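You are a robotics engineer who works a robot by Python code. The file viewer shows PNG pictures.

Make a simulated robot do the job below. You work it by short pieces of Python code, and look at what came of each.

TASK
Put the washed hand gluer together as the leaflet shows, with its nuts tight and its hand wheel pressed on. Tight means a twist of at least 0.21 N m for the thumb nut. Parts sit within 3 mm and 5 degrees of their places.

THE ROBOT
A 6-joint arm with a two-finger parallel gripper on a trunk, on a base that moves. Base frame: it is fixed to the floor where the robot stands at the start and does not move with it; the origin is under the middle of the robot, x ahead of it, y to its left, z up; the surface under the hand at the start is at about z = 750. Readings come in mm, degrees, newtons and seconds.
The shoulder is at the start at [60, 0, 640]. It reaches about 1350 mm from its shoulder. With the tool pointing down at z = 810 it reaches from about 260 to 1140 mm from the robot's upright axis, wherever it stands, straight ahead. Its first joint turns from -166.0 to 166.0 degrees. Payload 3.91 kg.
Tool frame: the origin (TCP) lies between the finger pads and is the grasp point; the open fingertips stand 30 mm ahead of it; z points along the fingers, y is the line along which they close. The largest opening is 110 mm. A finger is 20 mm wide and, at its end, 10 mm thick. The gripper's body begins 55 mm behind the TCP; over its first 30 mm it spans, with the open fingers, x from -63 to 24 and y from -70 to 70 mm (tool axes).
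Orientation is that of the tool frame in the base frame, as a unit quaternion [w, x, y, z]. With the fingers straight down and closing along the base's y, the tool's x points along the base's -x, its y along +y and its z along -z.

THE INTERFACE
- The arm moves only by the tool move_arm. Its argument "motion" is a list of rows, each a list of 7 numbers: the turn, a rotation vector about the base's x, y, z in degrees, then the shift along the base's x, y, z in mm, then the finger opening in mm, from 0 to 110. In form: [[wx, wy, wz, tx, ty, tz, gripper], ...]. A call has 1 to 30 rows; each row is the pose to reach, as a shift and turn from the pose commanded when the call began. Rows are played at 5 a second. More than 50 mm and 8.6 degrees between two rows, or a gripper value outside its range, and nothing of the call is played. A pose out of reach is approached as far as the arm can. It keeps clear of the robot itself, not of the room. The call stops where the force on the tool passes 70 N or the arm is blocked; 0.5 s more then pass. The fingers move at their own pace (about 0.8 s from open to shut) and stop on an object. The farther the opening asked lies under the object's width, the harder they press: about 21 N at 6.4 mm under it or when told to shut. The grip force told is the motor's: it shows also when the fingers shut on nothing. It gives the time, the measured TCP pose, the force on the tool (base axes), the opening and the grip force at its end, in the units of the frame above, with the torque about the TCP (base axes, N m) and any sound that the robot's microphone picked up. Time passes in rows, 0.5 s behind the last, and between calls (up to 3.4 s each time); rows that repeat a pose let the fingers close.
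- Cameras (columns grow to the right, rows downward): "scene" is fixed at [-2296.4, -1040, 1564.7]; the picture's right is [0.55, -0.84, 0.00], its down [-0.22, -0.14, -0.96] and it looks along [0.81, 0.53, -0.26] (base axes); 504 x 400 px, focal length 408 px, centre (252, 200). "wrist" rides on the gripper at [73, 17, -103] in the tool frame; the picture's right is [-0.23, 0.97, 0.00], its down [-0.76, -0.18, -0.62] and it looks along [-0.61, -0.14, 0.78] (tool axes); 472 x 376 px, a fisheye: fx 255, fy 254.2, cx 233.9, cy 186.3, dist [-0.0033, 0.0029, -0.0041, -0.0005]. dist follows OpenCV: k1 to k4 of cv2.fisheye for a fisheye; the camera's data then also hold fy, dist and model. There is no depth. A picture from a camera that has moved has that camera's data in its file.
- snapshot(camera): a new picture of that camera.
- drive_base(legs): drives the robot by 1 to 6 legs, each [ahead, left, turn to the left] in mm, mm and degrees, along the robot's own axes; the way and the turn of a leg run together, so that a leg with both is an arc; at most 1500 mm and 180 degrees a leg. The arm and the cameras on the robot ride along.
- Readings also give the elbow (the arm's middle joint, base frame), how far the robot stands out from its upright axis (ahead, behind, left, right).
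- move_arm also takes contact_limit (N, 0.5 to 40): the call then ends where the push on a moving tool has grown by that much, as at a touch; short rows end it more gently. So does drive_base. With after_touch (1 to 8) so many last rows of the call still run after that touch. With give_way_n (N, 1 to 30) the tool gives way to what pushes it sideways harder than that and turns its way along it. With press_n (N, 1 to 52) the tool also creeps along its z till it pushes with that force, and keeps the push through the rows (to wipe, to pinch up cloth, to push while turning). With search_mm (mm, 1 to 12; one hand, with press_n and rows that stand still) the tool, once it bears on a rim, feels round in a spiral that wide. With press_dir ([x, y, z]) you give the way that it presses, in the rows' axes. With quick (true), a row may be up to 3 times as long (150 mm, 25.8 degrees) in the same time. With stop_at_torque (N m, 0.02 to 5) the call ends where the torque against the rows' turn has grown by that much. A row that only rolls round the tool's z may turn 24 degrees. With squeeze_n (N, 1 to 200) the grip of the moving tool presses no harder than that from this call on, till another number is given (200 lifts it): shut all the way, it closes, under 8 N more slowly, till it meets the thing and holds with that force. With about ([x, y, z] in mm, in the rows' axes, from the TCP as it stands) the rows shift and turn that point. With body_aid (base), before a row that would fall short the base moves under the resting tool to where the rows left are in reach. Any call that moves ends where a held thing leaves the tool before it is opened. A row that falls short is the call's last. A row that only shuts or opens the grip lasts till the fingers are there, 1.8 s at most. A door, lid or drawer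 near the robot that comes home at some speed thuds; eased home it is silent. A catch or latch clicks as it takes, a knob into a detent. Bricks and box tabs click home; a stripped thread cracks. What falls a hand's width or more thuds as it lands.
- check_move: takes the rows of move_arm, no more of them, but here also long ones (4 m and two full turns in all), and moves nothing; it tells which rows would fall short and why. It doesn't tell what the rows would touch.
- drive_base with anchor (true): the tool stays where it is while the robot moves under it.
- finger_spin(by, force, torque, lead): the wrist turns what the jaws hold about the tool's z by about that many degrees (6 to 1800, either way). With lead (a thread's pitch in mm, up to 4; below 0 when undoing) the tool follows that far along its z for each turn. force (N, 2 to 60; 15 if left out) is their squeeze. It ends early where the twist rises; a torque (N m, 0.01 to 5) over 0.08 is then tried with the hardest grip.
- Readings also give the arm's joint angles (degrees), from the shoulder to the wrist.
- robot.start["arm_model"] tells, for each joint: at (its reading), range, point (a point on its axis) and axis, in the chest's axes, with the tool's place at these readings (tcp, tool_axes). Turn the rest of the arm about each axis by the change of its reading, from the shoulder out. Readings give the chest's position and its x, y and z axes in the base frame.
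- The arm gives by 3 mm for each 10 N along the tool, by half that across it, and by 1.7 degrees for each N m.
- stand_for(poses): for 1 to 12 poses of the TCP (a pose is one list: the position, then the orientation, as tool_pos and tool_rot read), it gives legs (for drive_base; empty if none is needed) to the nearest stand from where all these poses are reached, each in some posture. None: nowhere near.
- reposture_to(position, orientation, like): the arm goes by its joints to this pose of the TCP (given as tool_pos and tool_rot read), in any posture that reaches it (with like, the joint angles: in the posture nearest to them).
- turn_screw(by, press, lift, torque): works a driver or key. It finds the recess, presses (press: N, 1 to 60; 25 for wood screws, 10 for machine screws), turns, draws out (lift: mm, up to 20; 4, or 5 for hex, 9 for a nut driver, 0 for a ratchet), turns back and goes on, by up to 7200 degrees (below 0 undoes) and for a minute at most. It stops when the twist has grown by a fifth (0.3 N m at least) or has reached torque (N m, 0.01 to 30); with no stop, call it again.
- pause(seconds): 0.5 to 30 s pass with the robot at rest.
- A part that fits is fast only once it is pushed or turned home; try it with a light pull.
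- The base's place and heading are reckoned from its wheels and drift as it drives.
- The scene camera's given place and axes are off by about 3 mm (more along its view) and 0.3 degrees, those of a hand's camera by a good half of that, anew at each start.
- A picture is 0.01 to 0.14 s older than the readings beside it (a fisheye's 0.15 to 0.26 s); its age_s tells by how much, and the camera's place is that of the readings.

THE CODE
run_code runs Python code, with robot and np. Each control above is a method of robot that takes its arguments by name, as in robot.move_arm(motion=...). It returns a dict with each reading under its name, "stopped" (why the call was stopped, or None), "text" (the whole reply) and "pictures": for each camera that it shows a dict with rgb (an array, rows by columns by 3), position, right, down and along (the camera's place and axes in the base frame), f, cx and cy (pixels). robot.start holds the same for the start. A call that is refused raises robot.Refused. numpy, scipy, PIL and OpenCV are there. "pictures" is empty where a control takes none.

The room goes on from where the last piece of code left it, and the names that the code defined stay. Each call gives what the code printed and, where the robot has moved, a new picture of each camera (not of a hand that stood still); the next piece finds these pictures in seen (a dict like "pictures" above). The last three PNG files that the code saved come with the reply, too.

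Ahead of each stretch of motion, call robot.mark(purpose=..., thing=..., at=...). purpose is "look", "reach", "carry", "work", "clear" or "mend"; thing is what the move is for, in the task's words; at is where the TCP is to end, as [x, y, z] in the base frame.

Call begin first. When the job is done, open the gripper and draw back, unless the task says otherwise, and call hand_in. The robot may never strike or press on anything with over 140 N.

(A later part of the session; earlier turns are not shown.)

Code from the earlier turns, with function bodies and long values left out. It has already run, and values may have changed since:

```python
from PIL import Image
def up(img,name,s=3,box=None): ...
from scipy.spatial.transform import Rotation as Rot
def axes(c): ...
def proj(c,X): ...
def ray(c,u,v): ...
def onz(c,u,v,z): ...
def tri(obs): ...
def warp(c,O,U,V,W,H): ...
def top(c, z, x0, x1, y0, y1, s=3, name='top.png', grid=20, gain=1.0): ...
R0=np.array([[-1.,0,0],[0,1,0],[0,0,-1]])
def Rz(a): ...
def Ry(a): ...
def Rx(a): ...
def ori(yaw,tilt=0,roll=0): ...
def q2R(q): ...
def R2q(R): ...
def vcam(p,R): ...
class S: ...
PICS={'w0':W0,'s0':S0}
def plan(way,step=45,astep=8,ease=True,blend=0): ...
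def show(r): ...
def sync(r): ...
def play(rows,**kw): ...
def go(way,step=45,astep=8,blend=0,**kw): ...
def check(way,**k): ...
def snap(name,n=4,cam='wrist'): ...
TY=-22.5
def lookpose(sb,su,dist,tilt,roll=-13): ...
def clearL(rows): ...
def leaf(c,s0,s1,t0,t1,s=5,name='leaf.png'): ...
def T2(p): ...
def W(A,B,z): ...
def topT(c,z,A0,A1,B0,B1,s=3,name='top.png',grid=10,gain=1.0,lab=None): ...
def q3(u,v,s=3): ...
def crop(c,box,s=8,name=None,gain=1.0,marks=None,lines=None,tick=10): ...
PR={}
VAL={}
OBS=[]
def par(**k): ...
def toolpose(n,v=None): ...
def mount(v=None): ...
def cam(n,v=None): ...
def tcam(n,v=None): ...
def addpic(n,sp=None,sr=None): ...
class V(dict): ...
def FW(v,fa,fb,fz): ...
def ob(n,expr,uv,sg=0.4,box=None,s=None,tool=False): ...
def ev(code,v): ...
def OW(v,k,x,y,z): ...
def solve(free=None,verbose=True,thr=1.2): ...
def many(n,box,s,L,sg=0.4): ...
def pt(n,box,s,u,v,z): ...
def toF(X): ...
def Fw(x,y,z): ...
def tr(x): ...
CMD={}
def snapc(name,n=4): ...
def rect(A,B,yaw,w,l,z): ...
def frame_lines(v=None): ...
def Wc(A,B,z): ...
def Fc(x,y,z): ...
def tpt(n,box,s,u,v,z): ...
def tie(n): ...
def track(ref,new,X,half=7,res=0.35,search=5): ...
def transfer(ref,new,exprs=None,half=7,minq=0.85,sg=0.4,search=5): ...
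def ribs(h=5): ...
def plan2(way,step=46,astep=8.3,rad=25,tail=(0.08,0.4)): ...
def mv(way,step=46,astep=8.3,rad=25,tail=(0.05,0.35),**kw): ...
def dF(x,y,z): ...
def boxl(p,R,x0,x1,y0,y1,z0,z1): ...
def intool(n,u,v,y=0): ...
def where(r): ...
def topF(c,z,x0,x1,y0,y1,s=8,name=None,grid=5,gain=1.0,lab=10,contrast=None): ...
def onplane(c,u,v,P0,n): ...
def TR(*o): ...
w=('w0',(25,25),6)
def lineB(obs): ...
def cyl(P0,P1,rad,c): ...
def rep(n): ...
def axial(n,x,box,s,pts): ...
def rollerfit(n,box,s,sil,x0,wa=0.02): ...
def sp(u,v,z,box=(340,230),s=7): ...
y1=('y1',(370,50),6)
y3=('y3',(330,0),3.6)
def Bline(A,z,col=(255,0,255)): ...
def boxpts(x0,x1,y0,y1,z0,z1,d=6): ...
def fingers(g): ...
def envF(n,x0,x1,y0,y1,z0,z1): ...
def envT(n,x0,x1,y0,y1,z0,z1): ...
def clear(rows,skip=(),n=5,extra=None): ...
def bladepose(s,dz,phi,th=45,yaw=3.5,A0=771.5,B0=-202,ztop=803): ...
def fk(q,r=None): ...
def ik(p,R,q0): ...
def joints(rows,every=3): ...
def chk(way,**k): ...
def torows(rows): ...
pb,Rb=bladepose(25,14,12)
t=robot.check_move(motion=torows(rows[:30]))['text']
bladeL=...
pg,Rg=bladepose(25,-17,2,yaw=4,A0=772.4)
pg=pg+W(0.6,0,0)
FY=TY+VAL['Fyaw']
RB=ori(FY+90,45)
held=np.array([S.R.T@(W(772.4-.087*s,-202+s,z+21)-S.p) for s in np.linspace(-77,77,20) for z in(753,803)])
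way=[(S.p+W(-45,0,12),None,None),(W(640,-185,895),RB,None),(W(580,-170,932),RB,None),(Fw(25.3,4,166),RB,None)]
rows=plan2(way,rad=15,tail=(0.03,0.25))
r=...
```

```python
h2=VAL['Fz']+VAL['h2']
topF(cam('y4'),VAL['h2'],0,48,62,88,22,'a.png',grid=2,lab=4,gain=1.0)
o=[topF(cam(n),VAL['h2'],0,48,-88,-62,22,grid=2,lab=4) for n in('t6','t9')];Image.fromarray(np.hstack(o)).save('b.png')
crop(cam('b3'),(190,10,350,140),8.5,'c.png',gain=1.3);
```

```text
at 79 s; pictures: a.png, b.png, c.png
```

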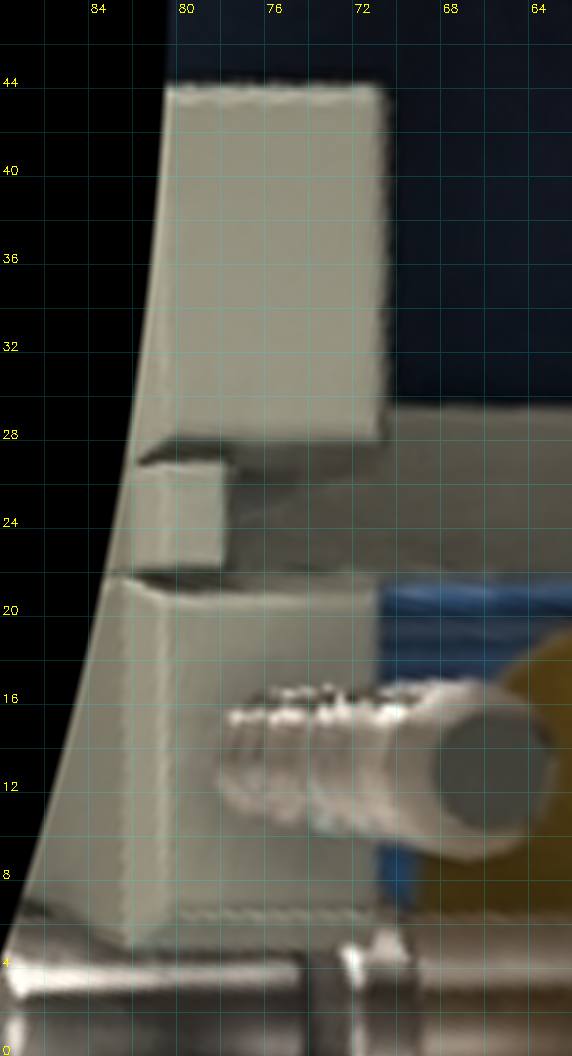

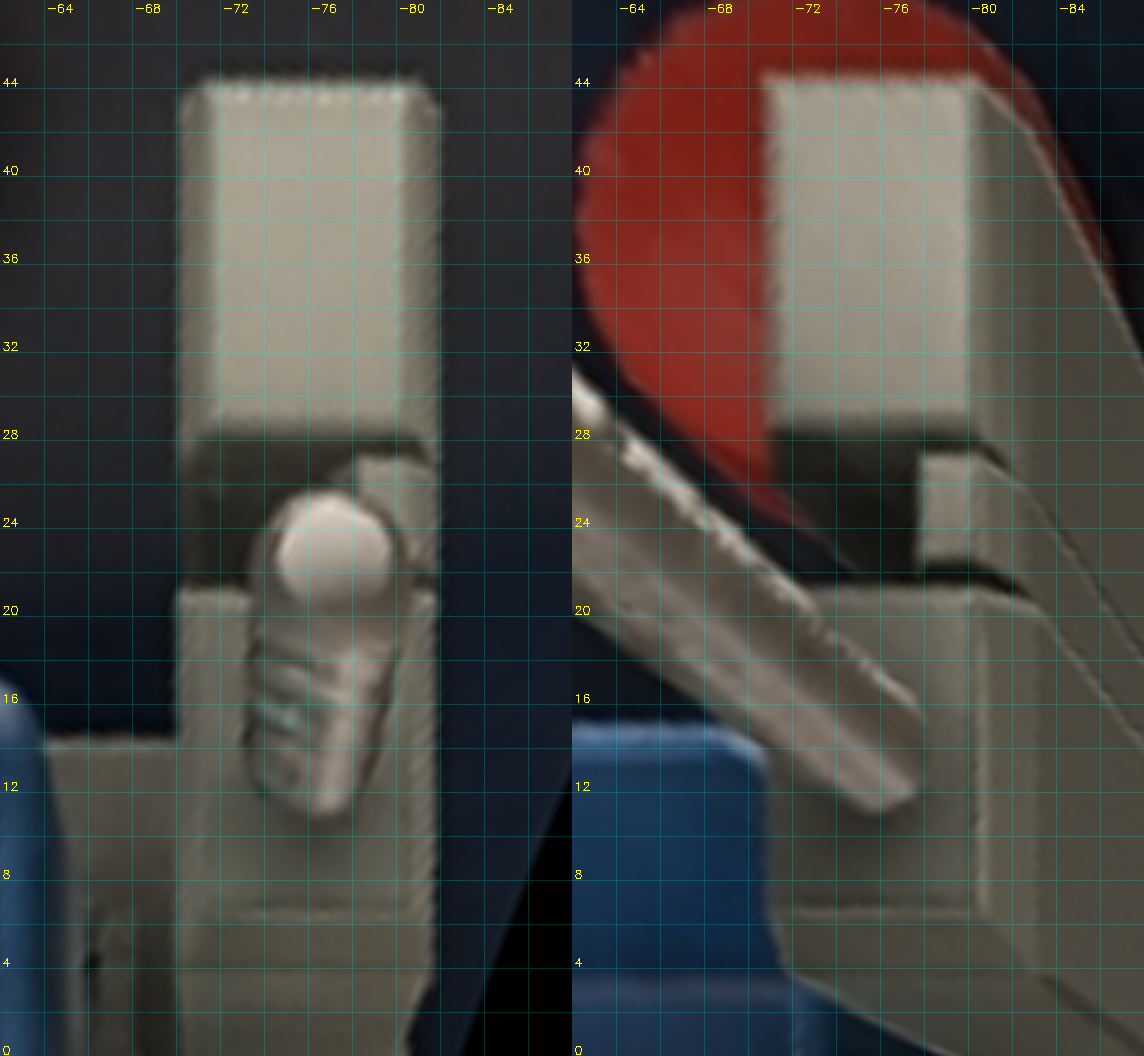

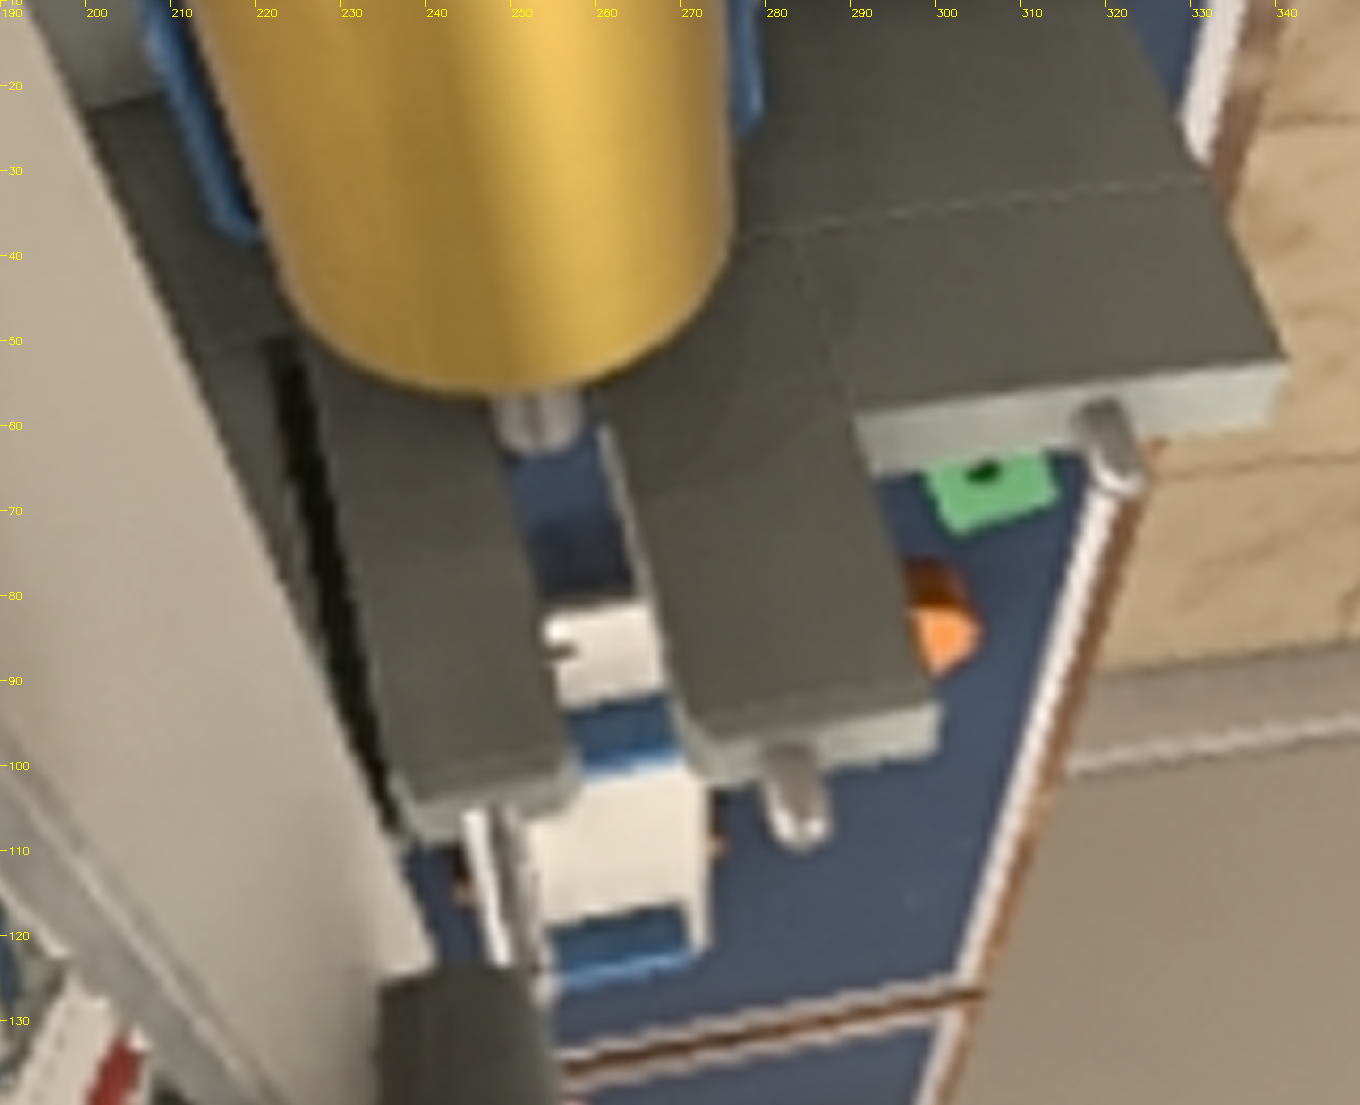

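```python
for k in 'xyz': PR['b3_'+k]=(0,0.9)
many('b3',(190,10),8.5,[('F(p2,bp,h2+hp)',803,822),('F(p1,bp,h1+hp)',1120,470),('F(ca0,bi,h1)',1288,362),('F(ca0,bo,h1)',1268,420),('F(ca1,bi,h1)',855,418),('F(ca1,bo,h1)',875,474)],.5)
many('b3',(190,10),8.5,[('F(ca1,bo,h2)',936,752),('F(ca1,bi,h2)',941,703)],1.)
solve(verbose=False); rep('b3')
t6=('t6',(0,90),7); b1=('b1',(60,0),4)
print('TL',TR((*t6,252,920),(*w,1342,683),(*b1,738,556)),'BL',TR((*t6,378,735),(*w,1336,596),(*b1,751,345)))
print('TR',TR((*y1,280,618),(*y3,431,473),(*w,768,655)),'BR',TR((*y1,152,393),(*y3,365,387),(*w,808,574)))
print('b2 tcp',T2(toolpose('b2')[0]),T2(CMD['b2'][0]))
c=tcam('b3'); p,R=toolpose('b3')
for nm,(u,v),y in [('end front',(436,10),2),('end front',(447,270),2),('end back',(378,10),-2),('end back',(383,285),-2),('top front',(480,325),2),('top front',(680,592),2),('top back',(430,355),-2),('top back',(620,570),-2),('bottom front',(520,15),2),('bottom front',(718,478),2)]:
    X=onplane(c,60+u/4,v/4,np.array([0,y,0.]),np.array([0,1.,0])); print(nm,X,toF(T2(p+R@X)))
```

```text
b3 tcp in frame [ 25.1   3.3 167.7] yaw 89.87 z*100 [  0.   70.2 -71.2] true-cmd [ 0.  -0.7  1.6]
TL (array([ 766.2, -125.7,  801.3]), [array([-0. ,  0.4]), array([-0.1, -0.6]), array([-0.9,  0.1])]) BL (array([ 764.2, -126. ,  754. ]), [array([ 0.6, -0. ]), array([-0.4,  0.3]), array([0. , 0.3])])
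TR (array([ 778.6, -278. ,  802.9]), [array([-0.5,  0.2]), array([1. , 0.1]), array([ 0.1, -0.9])]) BR (array([ 777.1, -278.5,  756. ]), [array([-0.2,  0.3]), array([0. , 0.1]), array([ 0.3, -0.2])])
b2 tcp [ 770.8 -197.9  808.5] [ 771.6 -198.2  807.2]
end front [ 77.8   2.  -37.1] [ 22.8 -78.1 139.5]
end front [ 63.2   2.  -52.6] [ 22.9 -78.6 160.8]
end back [ 79.4  -2.  -35. ] [ 26.8 -77.8 136.9]
end back [ 63.2  -2.  -50.9] [ 26.9 -77.4 159.6]
top front [ 59.3   2.  -49.9] [ 22.9 -74.  161.6]
top front [16.4  2.  -6.6] [ 23.1 -13.1 160.9]
top back [ 57.9  -2.  -47.4] [ 26.9 -71.2 160.8]
top back [ 24.6  -2.  -14.5] [ 27.  -24.4 160.7]
bottom front [78.7  2.  -3.2] [ 22.8 -55.  114.8]
bottom front [-11.5   2.   86.5] [ 23.1  72.2 114.2]
at 79 s; pictures: none, as the robot has not moved
```

```python
p0=S.p.copy()
r=go([(p0+dF(-.3,1.0,-4),None,None),(p0+dF(-.3,1.0,-76),None,None)],step=5,contact_limit=3); where(r)
snapc('b4');crop(cam('b4'),(60,0,400,235),4,'a.png',gain=1.3);
```

```text
t 80.3 pos [ 441.2 -362.7  913.3] yaw 67.3 z [0.266, 0.647, -0.714] F [-0.9, -1.2, -0.9] T [-0.09, 0.06, -0.01] gap 3.5 gf 20.3 stopped stopped in row 5: the force on the tool changed by as much as was asked; the commanded pose now lies on the row's line, as far along as the tool got
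   | joints allow a turn about the tool's z of: [300.0, -40.0]
   | stopped in row 5: the force on the tool changed by as much as was asked; the commanded pose now lies on the row's line, as far along as the tool got
F(table) [-0.4 -1.5 -0.9] T [-106.1   21.   -10. ] contact A,B if vertical None tcp [ 24.9   5.6 152.9]
b4 cmd [ 546.4 -166.3  913.3] read [ 545.7 -166.9  914.5] drot [0.0, -0.03, 0.04]
at 80 s; pictures: scene, wrist, a.png
```

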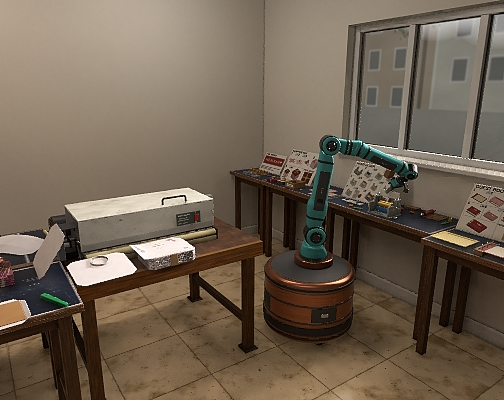

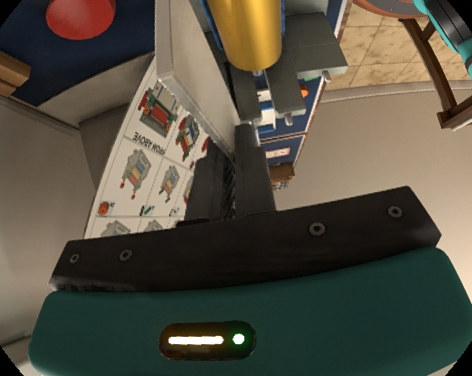

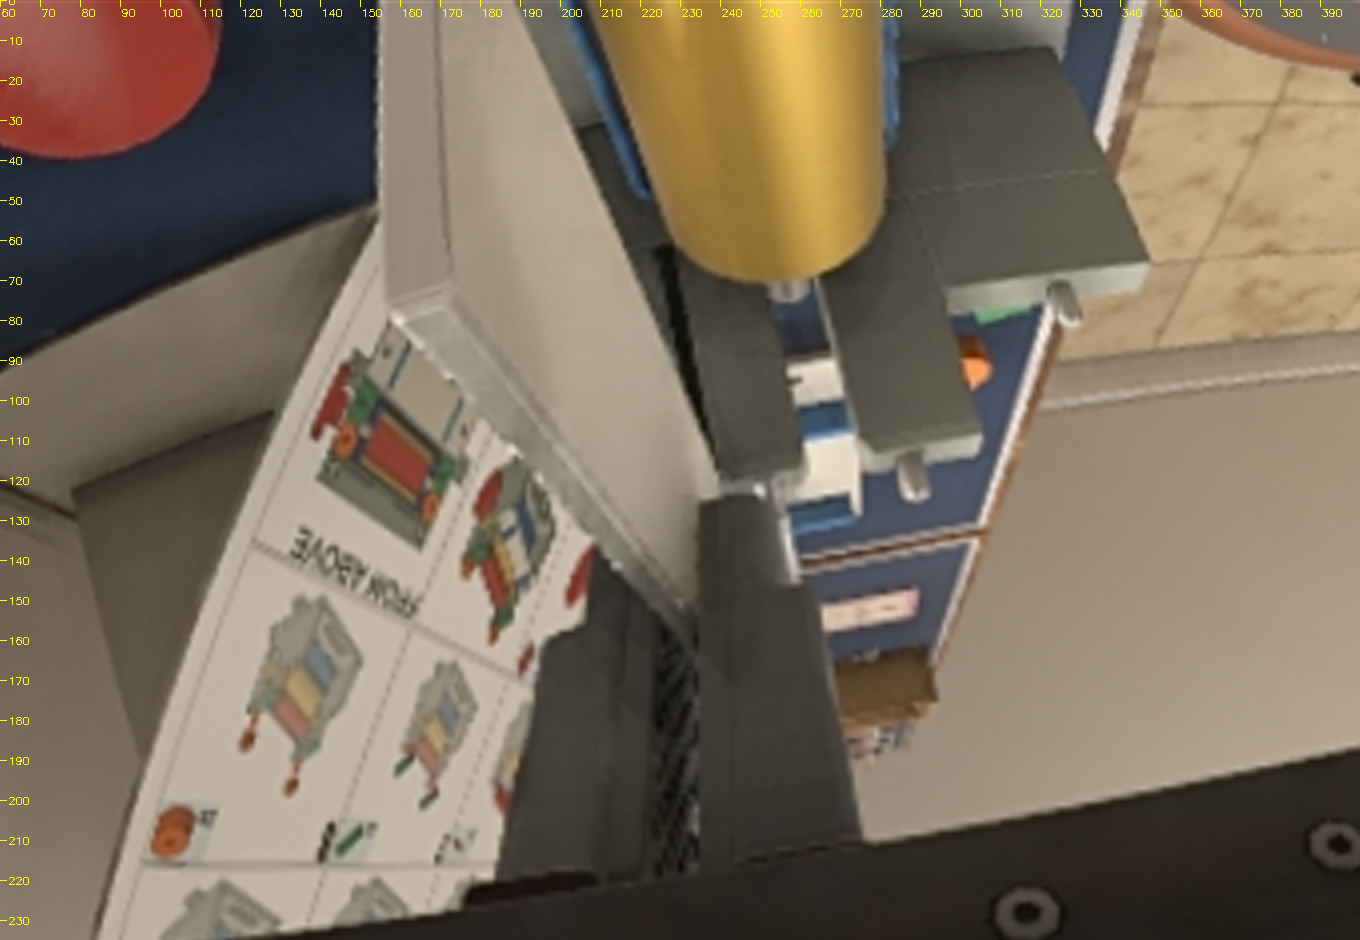

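```python
for k in 'xyz': PR['b4_'+k]=(0,0.9)
transfer('b3','b4',half=4,minq=.85,sg=.5)
solve(['b4'],verbose=False); rep('b4')
p0=S.p.copy()
r=go([(p0+dF(0,-0.9,0),None,None),(p0+dF(0,-0.9,-62),None,None)],step=5,contact_limit=3); where(r)
snapc('b5');crop(cam('b5'),(60,0,400,235),4,'a.png',gain=1.3);
```

```text
F(p2,bp,h2+hp) [289.3 123.1] 0.97 [-2.1  4.6] True
F(p1,bp,h1+hp) [327.8  79.5] 0.84 [-3.1  4. ] False
F(ca0,bi,h1) [347.4  65.4] 0.95 [-2.3  2.2] True
F(ca0,bo,h1) [345.   72.2] 0.95 [-2.7  2.7] True
F(ca1,bi,h1) [296.4  72.4] 0.98 [-2.7  2.5] True
F(ca1,bo,h1) [297.7  78.7] 0.98 [-2.1  2.4] True
F(ca1,bo,h2) [304.7 113.7] 0.99 [-1.9  3.6] True
F(ca1,bi,h2) [305.9 108.2] 0.99 [-2.1  3. ] True
b4 tcp in frame [ 25.5   4.7 153. ] yaw 89.91 z*100 [ -0.   69.9 -71.5] true-cmd [ 0.6 -0.9  0.1]
t 83.9 pos [ 439.3 -365.3  855.2] yaw 67.2 z [0.267, 0.647, -0.714] F [-2.2, 1.2, 1.5] T [0.06, 0.03, -0.08] gap 3.5 gf 20.4 stopped stopped in row 14: the force on the tool changed by as much as was asked; the commanded pose now lies on the row's line, as far along as the tool got
   | joints allow a turn about the tool's z of: [300.0, -30.0]
   | stopped in row 14: the force on the tool changed by as much as was asked; the commanded pose now lies on the row's line, as far along as the tool got
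F(table) [-2.5  0.3  1.5] T [ 44.   50.7 -80. ] contact A,B if vertical [-33.8  29.3] tcp [24.1  2.5 94.8]
b5 cmd [ 545.7 -169.4  855.2] read [ 546.3 -167.6  856.3] drot [0.02, -0.02, -0.02]
at 84 s; pictures: scene, wrist, a.png
```

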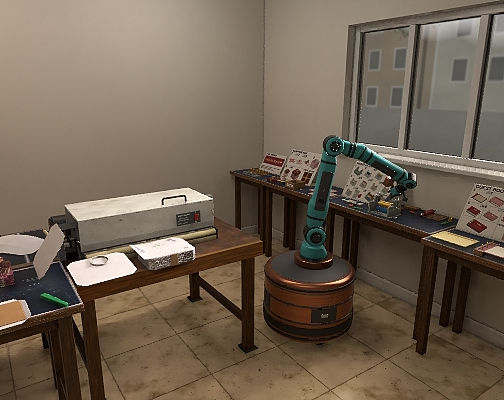

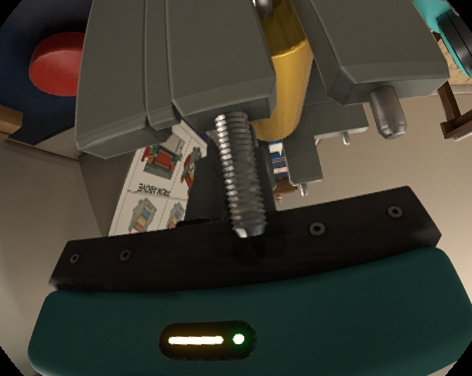

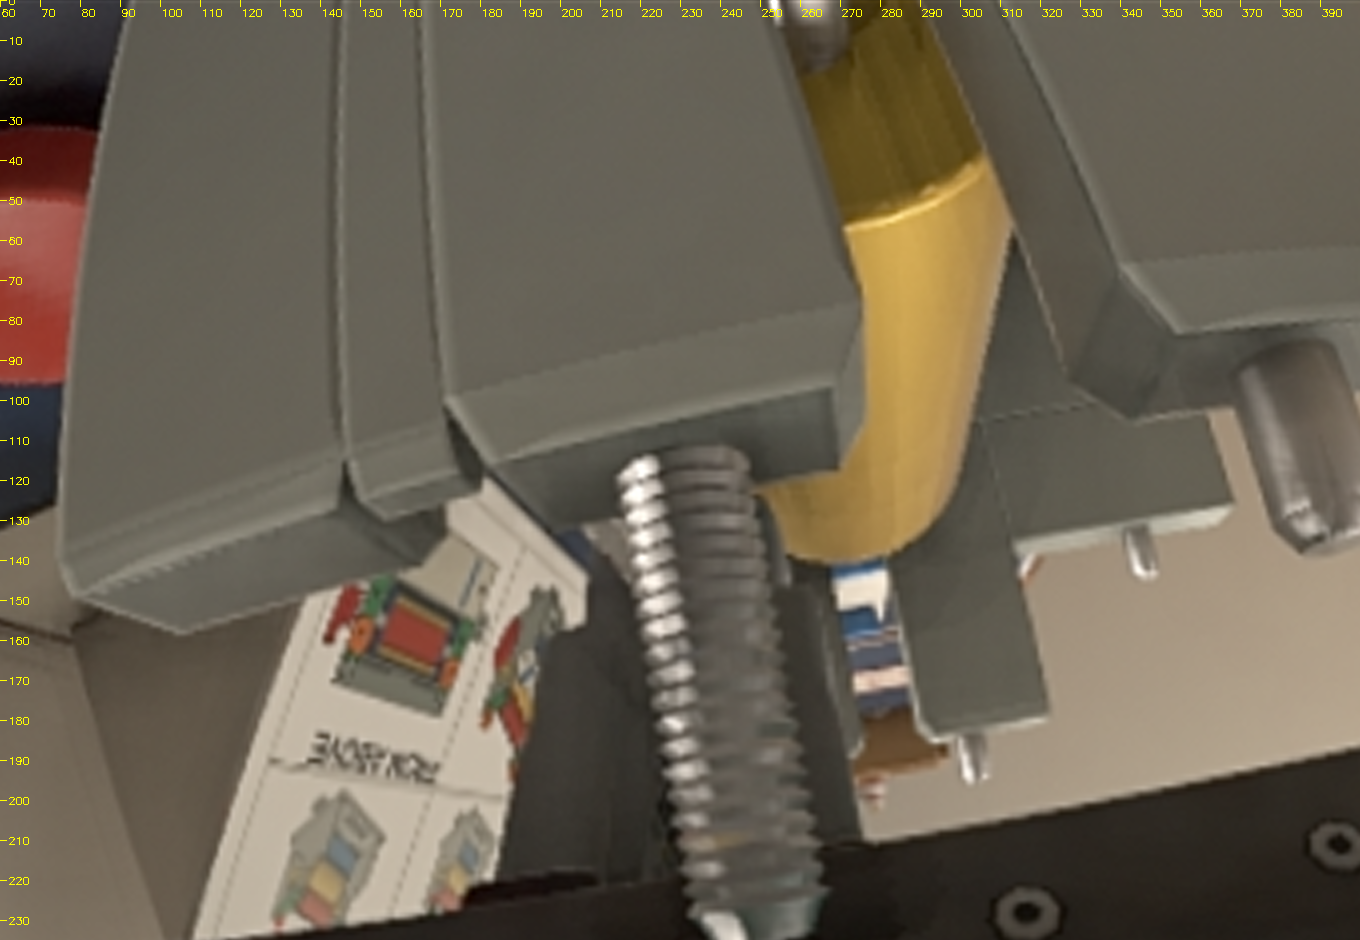

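```python
def around(n,X,half=22,s=9,gain=1.3,**k):
    c=cam(n); uv=proj(c,X); u0,v0=int(round(uv[0]-half)),int(round(uv[1]-half)); print(n,(u0,v0),end=' ')
    return crop(c,(u0,v0,u0+2*half,v0+2*half),s,gain=gain,tick=0,**k)
addpic('l3')
K1=W(556,2,762); K2=W(705,-512,762)
o=np.vstack([np.hstack([around(n,K1,25,9) for n in('l3','f1','f2')]),np.hstack([around(n,K1,25,9) for n in('w0','b2','b1')])]); Image.fromarray(o).save('a.png')
o=np.hstack([around(n,K2,28,8) for n in('y1','y2','w0')]); Image.fromarray(o).save('b.png')
leaf(PICS['l2'],305,395,90,175,s=14,name='c.png')
```

```text
l3 (34, 17) f1 (247, 110) f2 (359, 102) w0 (327, 3) b2 (367, 118) b1 (372, 121) y1 (102, 84) y2 (79, 111) w0 (17, 52)
at 84 s; pictures: a.png, b.png, c.png
```

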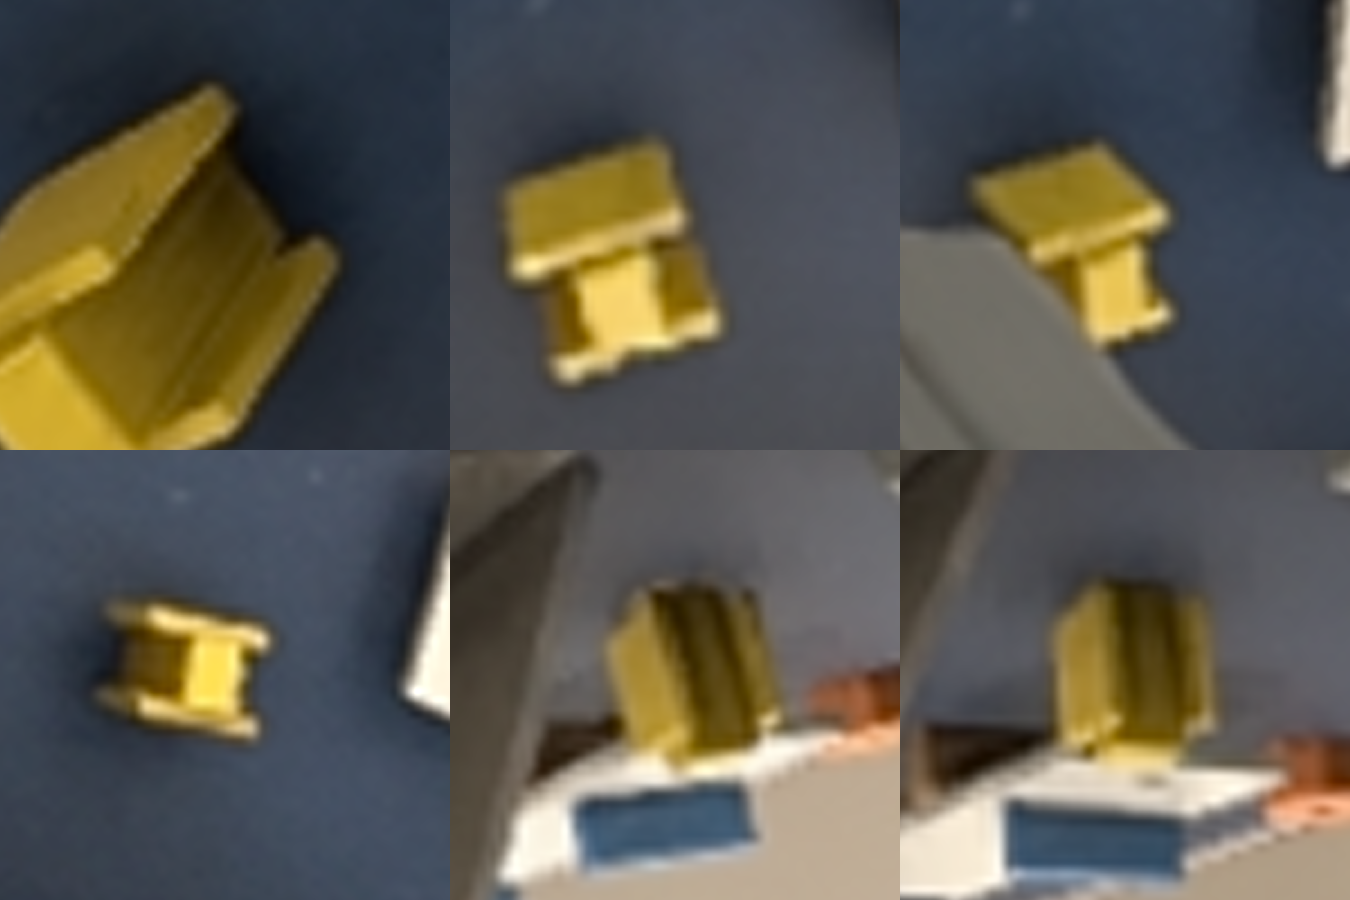

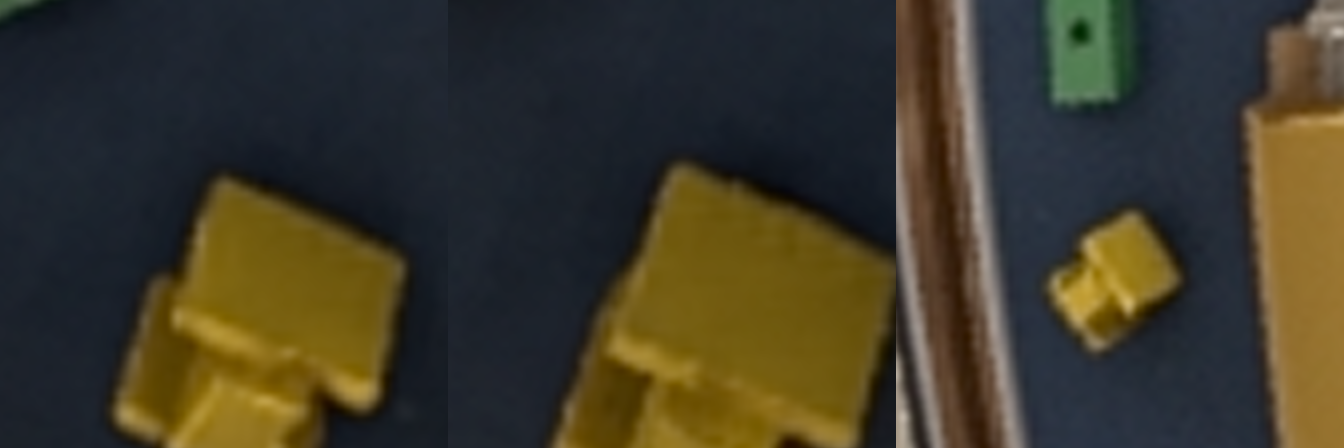

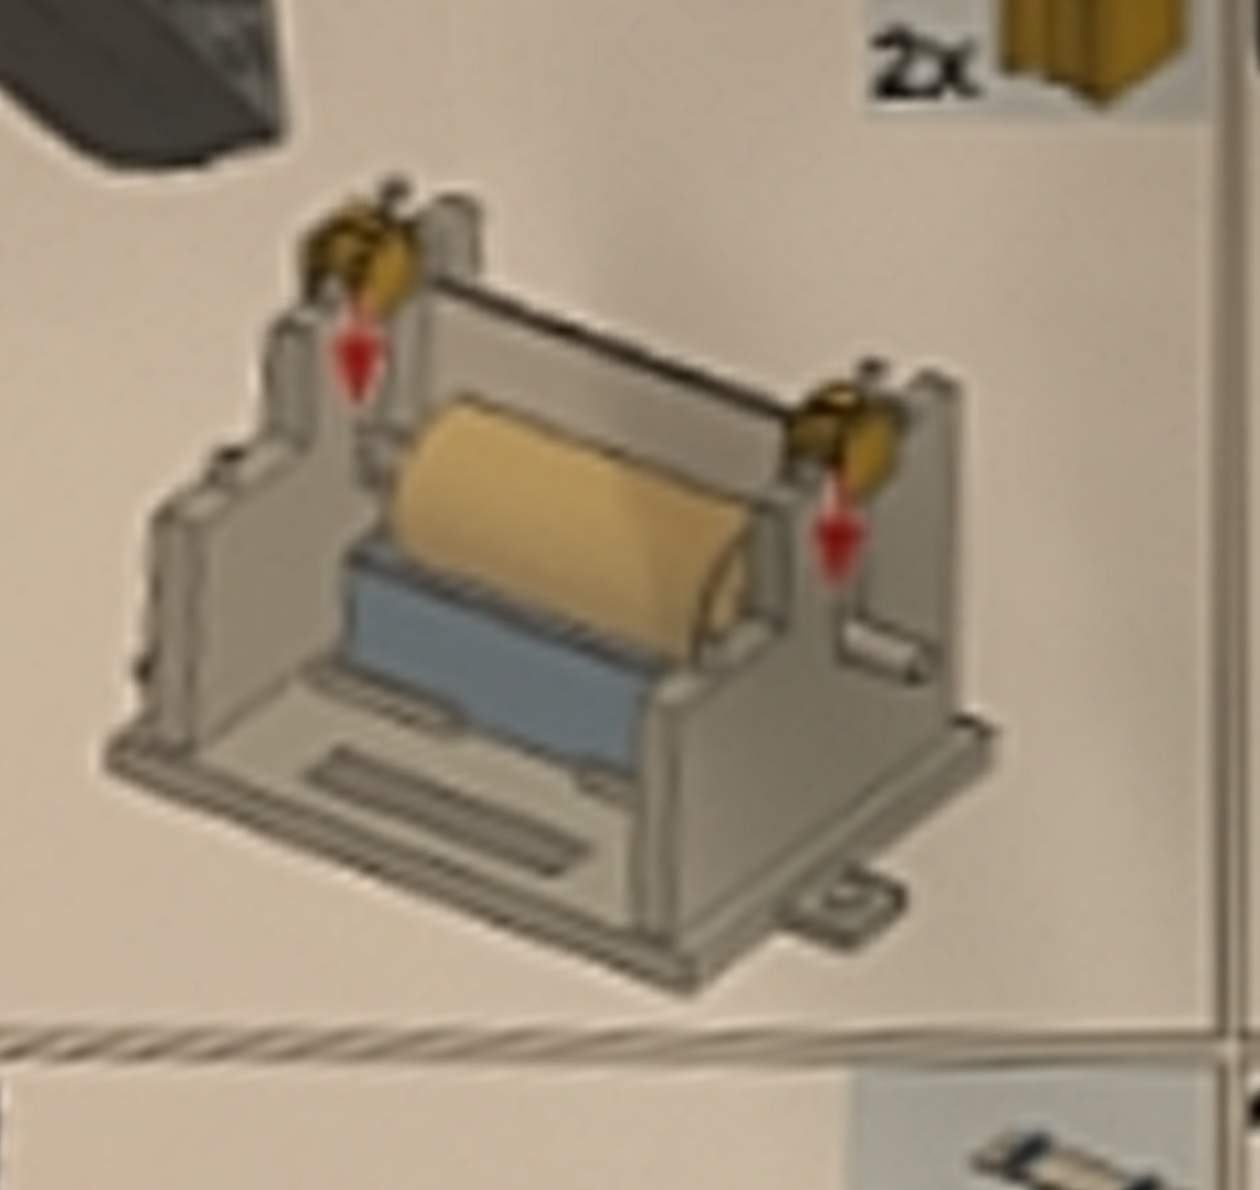

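```python
par(k1A=558.,k1B=2.,k1yaw=(0.,30),k2A=712.,k2B=-512.,k2yaw=(35.,30),kf=11.,ko=9.5,ki=6.5,kc=5.,kz0=3.,kz1=25.,kH=28.)
o=np.hstack([crop(cam('y1'),(108,100,160,152),13,gain=1.4),crop(cam('y2'),(88,126,140,184),13,gain=1.4)[:676]]); Image.fromarray(o).save('b.png')
o=np.hstack([crop(cam('l3'),(20,22,76,78),12,gain=1.4),crop(cam('f1'),(247,118,285,156),17.7,gain=1.4)[:672,:672]]); Image.fromarray(o).save('a.png')
```

```text
at 84 s; pictures: b.png, a.png
```

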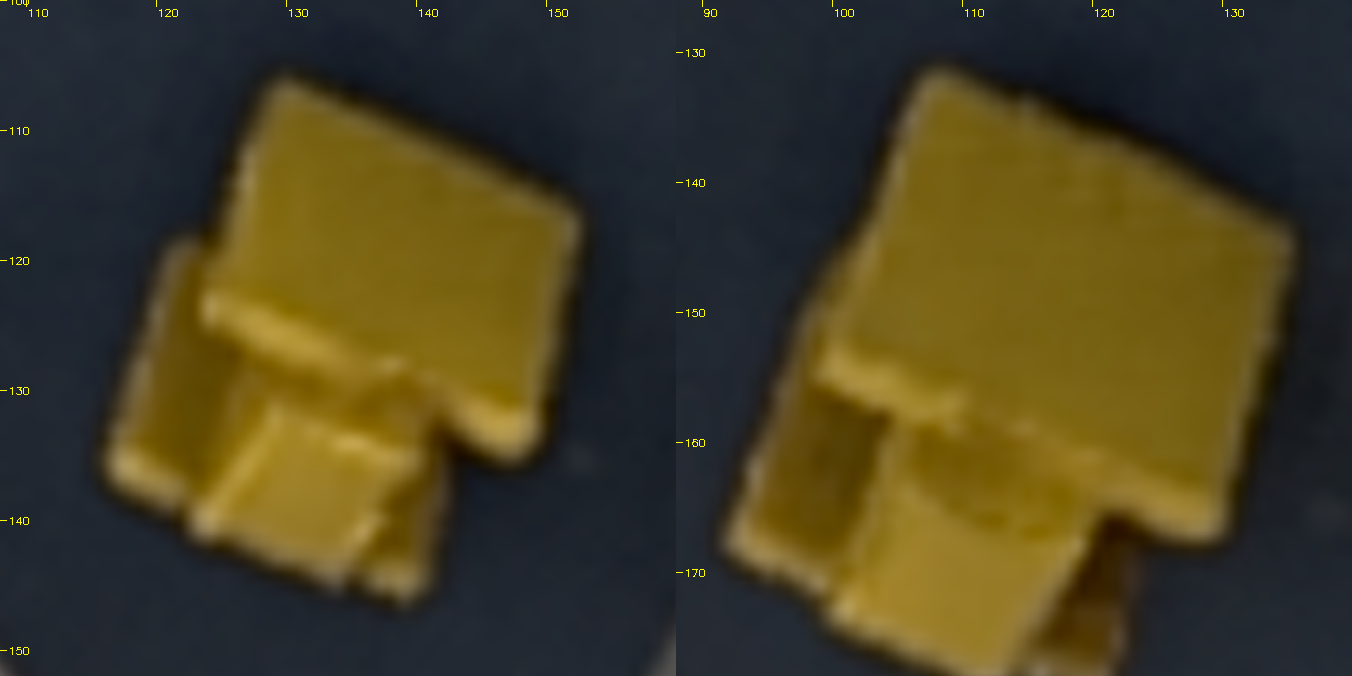

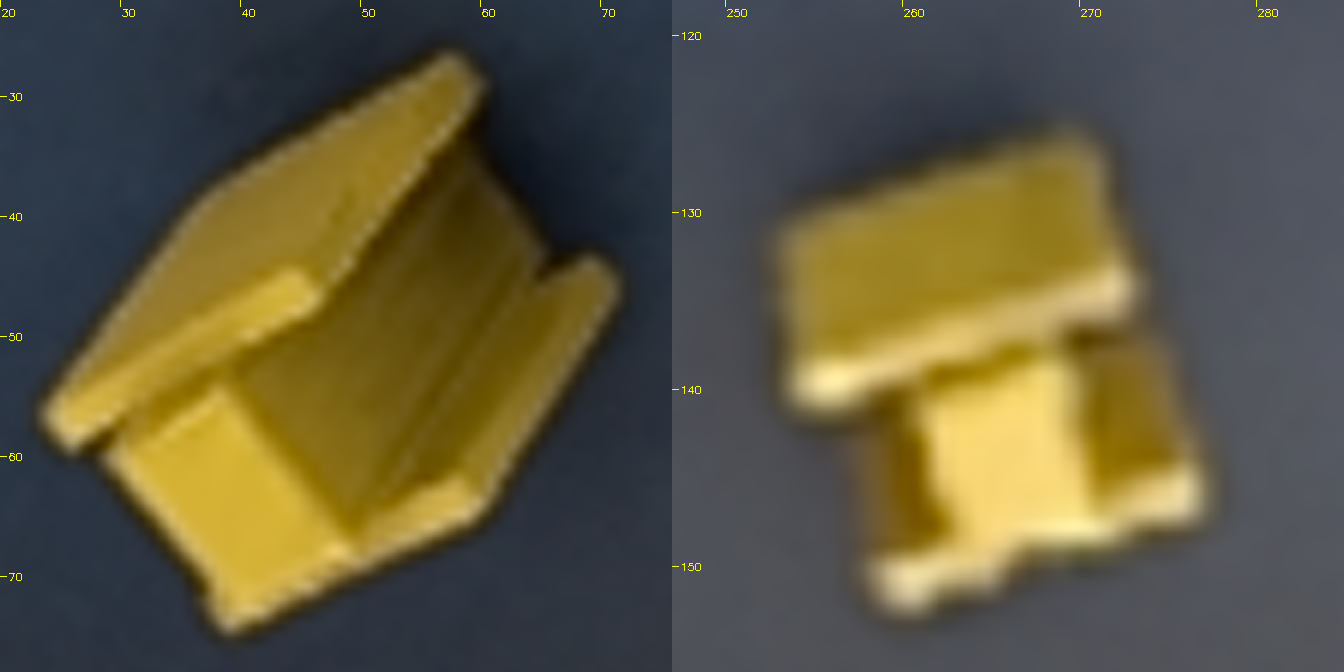

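```python
for k in 'xyz': PR['l3_'+k]=(0,3.); PR['l3_r'+k]=(0,.7)
many('l3',(20,22),12,[("O('k1',-ko,kf,kz0)",455,48),("O('k1',-ko,-kf,kz0)",208,192),("O('k1',-ko,kf,kz1)",303,266),("O('k1',-ko,-kf,kz1)",40,408),("O('k1',-ki,kc,kH)",222,382),("O('k1',-ki,-kc,kH)",108,455),("O('k1',ki,kc,kH)",352,550),("O('k1',ki,-kc,kH)",230,632),("O('k1',ko,kf,kz1)",485,515),("O('k1',ko,kf,kz0)",622,290)],.6)
many('f1',(247-672/17.7,118),17.7,[("O('k1',-ko,kf,kz0)",1095,128),("O('k1',-ko,-kf,kz0)",772,228),("O('k1',-ki,kc,kH)",1070,355),("O('k1',-ki,-kc,kH)",915,390),("O('k1',ko,kf,kz1)",1208,515),("O('k1',ko,-kf,kz1)",888,615)],.6)
many('w0',(327,3-50),9,[("O('k1',-ki,-kc,kH)",188,632),("O('k1',-ki,kc,kH)",243,640),("O('k1',ki,kc,kH)",238,712),("O('k1',ki,-kc,kH)",183,703)],.6)
many('y1',(108,100),13,[("O('k2',-ko,-kf,kz0)",280,70),("O('k2',-ko,kf,kz0)",585,210),("O('k2',-ko,-kf,kz1)",205,290),("O('k2',-ko,kf,kz1)",538,410),("O('k2',-ki,-kc,kH)",272,405),("O('k2',-ki,kc,kH)",422,455),("O('k2',ki,-kc,kH)",190,532),("O('k2',ko,-kf,kz1)",103,480),("O('k2',ko,kf,kz1)",412,605)],.6)
many('y2',(88-52,126),13,[("O('k2',-ko,-kf,kz0)",930,65),("O('k2',-ko,kf,kz0)",1298,230),("O('k2',-ko,-kf,kz1)",822,340),("O('k2',-ko,kf,kz1)",1230,490),("O('k2',ko,-kf,kz1)",722,550)],.6)
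ob('l3','W(lfA,lfB,lfz)',(22,109.5),1.)
VAL['k2yaw']=-35.;PR['k2yaw']=(-35,30)
import time;t0=time.time()
solve(); print(time.time()-t0)
```

```text
rms 0.42
mx=-2.79(0.4), my=-0.90(0.3), mz=0.16(0.6), mrx=-0.06(0.1), mry=-0.14(0.1), mrz=-0.06(0.1), FA=521.30(0.5), FB=-171.94(0.4), Fz=760.82(0.8), Fyaw=-0.12(0.1), zt=750.99(1.3), la0=-70.25(0.4), la1=-54.69(0.4), lb=39.56(0.2), ca0=-78.19(0.4), ca1=-30.68(0.3), ca2=44.03(0.4), bi=70.35(0.3), bo=81.54(0.3), h1=67.44(0.4), h2=101.29(0.4), sw=4.79(0.2), g0=23.41(0.6), g1=27.08(0.5), p1=-57.14(0.4), p2=-15.37(0.3), p3=13.63(0.3), bp=75.60(0.3), hp=8.10(0.2), hs=20.53(0.2), hsl=44.46(0.5), hg=41.67(0.7), pRA=522.14(0.9), pRB=47.08(1.1), pLA=523.82(1.2), pLB=199.70(2.0), pz=767.17(1.6), g1aA=452.99(0.8), g1aB=-3.85(0.9), g1bA=445.03(0.8), g1bB=23.56(1.0), g2aA=628.74(0.7), g2aB=-520.36(1.0), g2bA=657.42(0.8), g2bB=-521.34(1.0), gz=761.37(1.2), n1A=456.26(0.9), n1B=79.94(1.0), nz=762.36(0.8), lfA=617.05(0.9), lfB=-88.72(0.7), lfz=755.38(1.3), fo=56.03(0.3), fw=9.80(0.2), ft=30.14(0.6), d1A=517.73(0.8), d1B=-305.26(0.7), d2A=470.76(0.7), d2B=-46.85(0.7), lugb=111.27(0.7), luga0=-42.63(0.7), luga1=-18.11(0.8), lugz=-7.29(1.9), n2A=674.23(0.5), n2B=-269.49(0.5), k1A=557.67(0.8), k1B=-7.73(0.7), k1yaw=7.59(0.8), k2A=718.61(1.2), k2B=-514.93(1.1), k2yaw=-53.03(0.7), kf=11.10(0.2), ko=9.70(0.2), ki=6.68(0.2), kc=5.16(0.2), kz0=3.66(1.6), kz1=23.20(1.5), kH=26.96(1.5)
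b3 [np.float64(-0.99), np.float64(0.38), np.float64(0.53), np.float64(0.03), np.float64(0.02), np.float64(0.01)]; b4 [np.float64(0.97), np.float64(-0.66), np.float64(-0.86), np.float64(-0.05), np.float64(-0.07), np.float64(-0.04)]; f1 [np.float64(0.5), np.float64(0.59), np.float64(-1.03), np.float64(-0.38), np.float64(-1.05), np.float64(0.37)]; f2 [np.float64(1.14), np.float64(-2.43), np.float64(-1.77), np.float64(0.04), np.float64(-0.07), np.float64(-0.02)]; f3 [np.float64(2.32), np.float64(1.76), np.float64(-1.97), np.float64(0.11), np.float64(-0.26), np.float64(0.15)]; l3 [np.float64(-0.72), np.float64(1.39), np.float64(0.52), np.float64(-0.04), np.float64(-0.01), np.float64(-0.07)]; t1 [np.float64(1.28), np.float64(0.22), np.float64(-0.91), np.float64(-0.15), np.float64(-0.19), np.float64(0.06)]; t5 [np.float64(-0.75), np.float64(-0.47), np.float64(6.81), np.float64(-0.14), np.float64(0.13), np.float64(-0.2)]; t6 [np.float64(-0.91), np.float64(-0.47), np.float64(0.54), np.float64(-0.06), np.float64(-0.03), np.float64(-0.19)]; t8 [np.float64(-0.03), np.float64(-0.01), np.float64(-0.1), np.float64(-0.01), np.float64(0.02), np.float64(-0.0)]; t9 [np.float64(0.82), np.float64(0.49), np.float64(2.7), np.float64(0.1), np.float64(0.08), np.float64(0.13)]; w0 [np.float64(-0.1), np.float64(0.19), np.float64(-0.02), np.float64(-0.03), np.float64(0.06), np.float64(0.07)]; y1 [np.float64(-1.06), np.float64(0.29), np.float64(0.09), np.float64(0.02), np.float64(0.07), np.float64(-0.03)]; y2 [np.float64(1.16), np.float64(-0.28), np.float64(-0.07), np.float64(0.0), np.float64(-0.02), np.float64(0.1)]; y3 [np.float64(0.53), np.float64(-0.89), np.float64(-0.36), np.float64(0.0), np.float64(0.03), np.float64(-0.11)]; y4 [np.float64(-0.15), np.float64(0.33), np.float64(-1.1), np.float64(-0.06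), np.float64(0.09), np.float64(0.01)]; 
  big y3 F(ca1,bi,h2) [-0.6  1.3]
  big y4 F(p1,bp,h1+hp) [-0.1  1.7]
  big b3 F(ca1,bo,h1) [-2.5  0. ]
  big b4 F(ca1,bo,h1) [-2.6  0.2]
  big l3 O('k1',ki,-kc,kH) [ 0.5 -1.7]
69.84522223472595
at 84 s; pictures: none, as the robot has not moved
```

```python
OBS[:]=[o for o in OBS if not(o[0] in('b3','b4') and o[1]=='F(ca1,bo,h1)')]
def solve1(n,extra=(),verbose=True):
    global OBS
    allo=OBS; OBS=[o for o in allo if o[0]==n or any(e in o[1] for e in extra if len(e)>1)]
    try: solve([n]+list(extra),verbose=False)
    finally: OBS=allo
    c=cam(n)
    if verbose: print([tuple(np.round(proj(c,ev(o[5],VAL))-o[2],1).tolist()) for o in OBS if o[0]==n and not o[4]]); rep(n)
print('neighbour leaflet',T2(onz(cam('w0'),28/3,117/3,753)),T2(onz(cam('w0'),70/3,370/3,753)))
FY=TY+VAL['Fyaw']
envT('plate',490,550,32,215,750,782);envF('blade',22,27,-77,77,42,90);envF('yroll',-23,21,-51,51,28,71.5)
RK=ori(TY+97.6,-5); tipK=W(557.7,-7.7,762); pK=tipK-RK@[0,0,30]
clear([(pK,RK,34)])
way=[(S.p+W(0,-8,58),None,16),(W(550,-120,932),ori(FY+93,22),24),(W(556,-15,925),RK,34),(pK+W(0,0,35),RK,34)]
S.g=14; rows=plan2(way,rad=18,tail=(0.03,0.25)); clear(rows,skip=[('fingers','blade'),('fingers','yroll')])
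S.g=0
robot.mark(purpose='clear',thing='blade',at=(S.p+W(0,-8,58)).tolist())
go([(None,None,14)])
robot.mark(purpose='reach',thing='left bearing block',at=pK.tolist())
play(rows); snapc('k1')
def blockL(k):
    v=V(VAL); O=lambda x,y,z:OW(v,k,x,y,z); L=[]
    for s in(1,-1): L.append([O(s*v.ko,y,z) for y,z in[(-v.kf,v.kz0),(v.kf,v.kz0),(v.kf,v.kz1),(-v.kf,v.kz1),(-v.kf,v.kz0)]])
    L.append([O(x*v.ki,y*v.kc,v.kH) for x,y in[(1,1),(1,-1),(-1,-1),(-1,1),(1,1)]]); return L
crop(cam('k1'),(150,50,330,200),7,'a.png',gain=1.3,lines=blockL('k1'));
```

```text
neighbour leaflet [ 614.1 -615.   753. ] [ 805.3 -608.1  753. ]
clearances [('fingers', 'table', 10.6, 0), ('cam', 'studL', 16.9, 0), ('body', 'leaflet3', 23.7, 0), ('copper', 'plate', 29.2, 0), ('fingers', 'leaflet0', 30.1, 0)] of 1
clearances [('fingers', 'studL', 17.0, 4), ('body', 'leaflet3', 35.0, 11), ('fingers', 'pinL', 35.0, 4), ('fingers', 'plate', 35.0, 11), ('body', 'leaflet4', 35.7, 11)] of 12
t 84.6 pos [ 441.2 -363.7  857.6] yaw 67.0 z [0.27, 0.65, -0.711] F [2.3, -0.1, 5.5] T [0.12, 0.0, -0.08] gap 13.7 gf 0.1 stopped None
   | mean force: [1.28, -0.2, 4.53]
   | joints allow a turn about the tool's z of: [300.0, -30.0]
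t 87.4 pos [ 514.4 -216.   828.5] yaw 75.4 z [-0.023, -0.081, -0.996] F [0.4, 0.2, -1.2] T [0.01, 0.01, -0.03] gap 33.8 gf 0.1 stopped None
   | joints allow a turn about the tool's z of: [270.0, -70.0]
k1 cmd [557.4  -5.1 826.9] read [558.7  -2.6 828. ] drot [0.16, 0.08, 0.44]
at 87 s; pictures: scene, wrist, a.png
```

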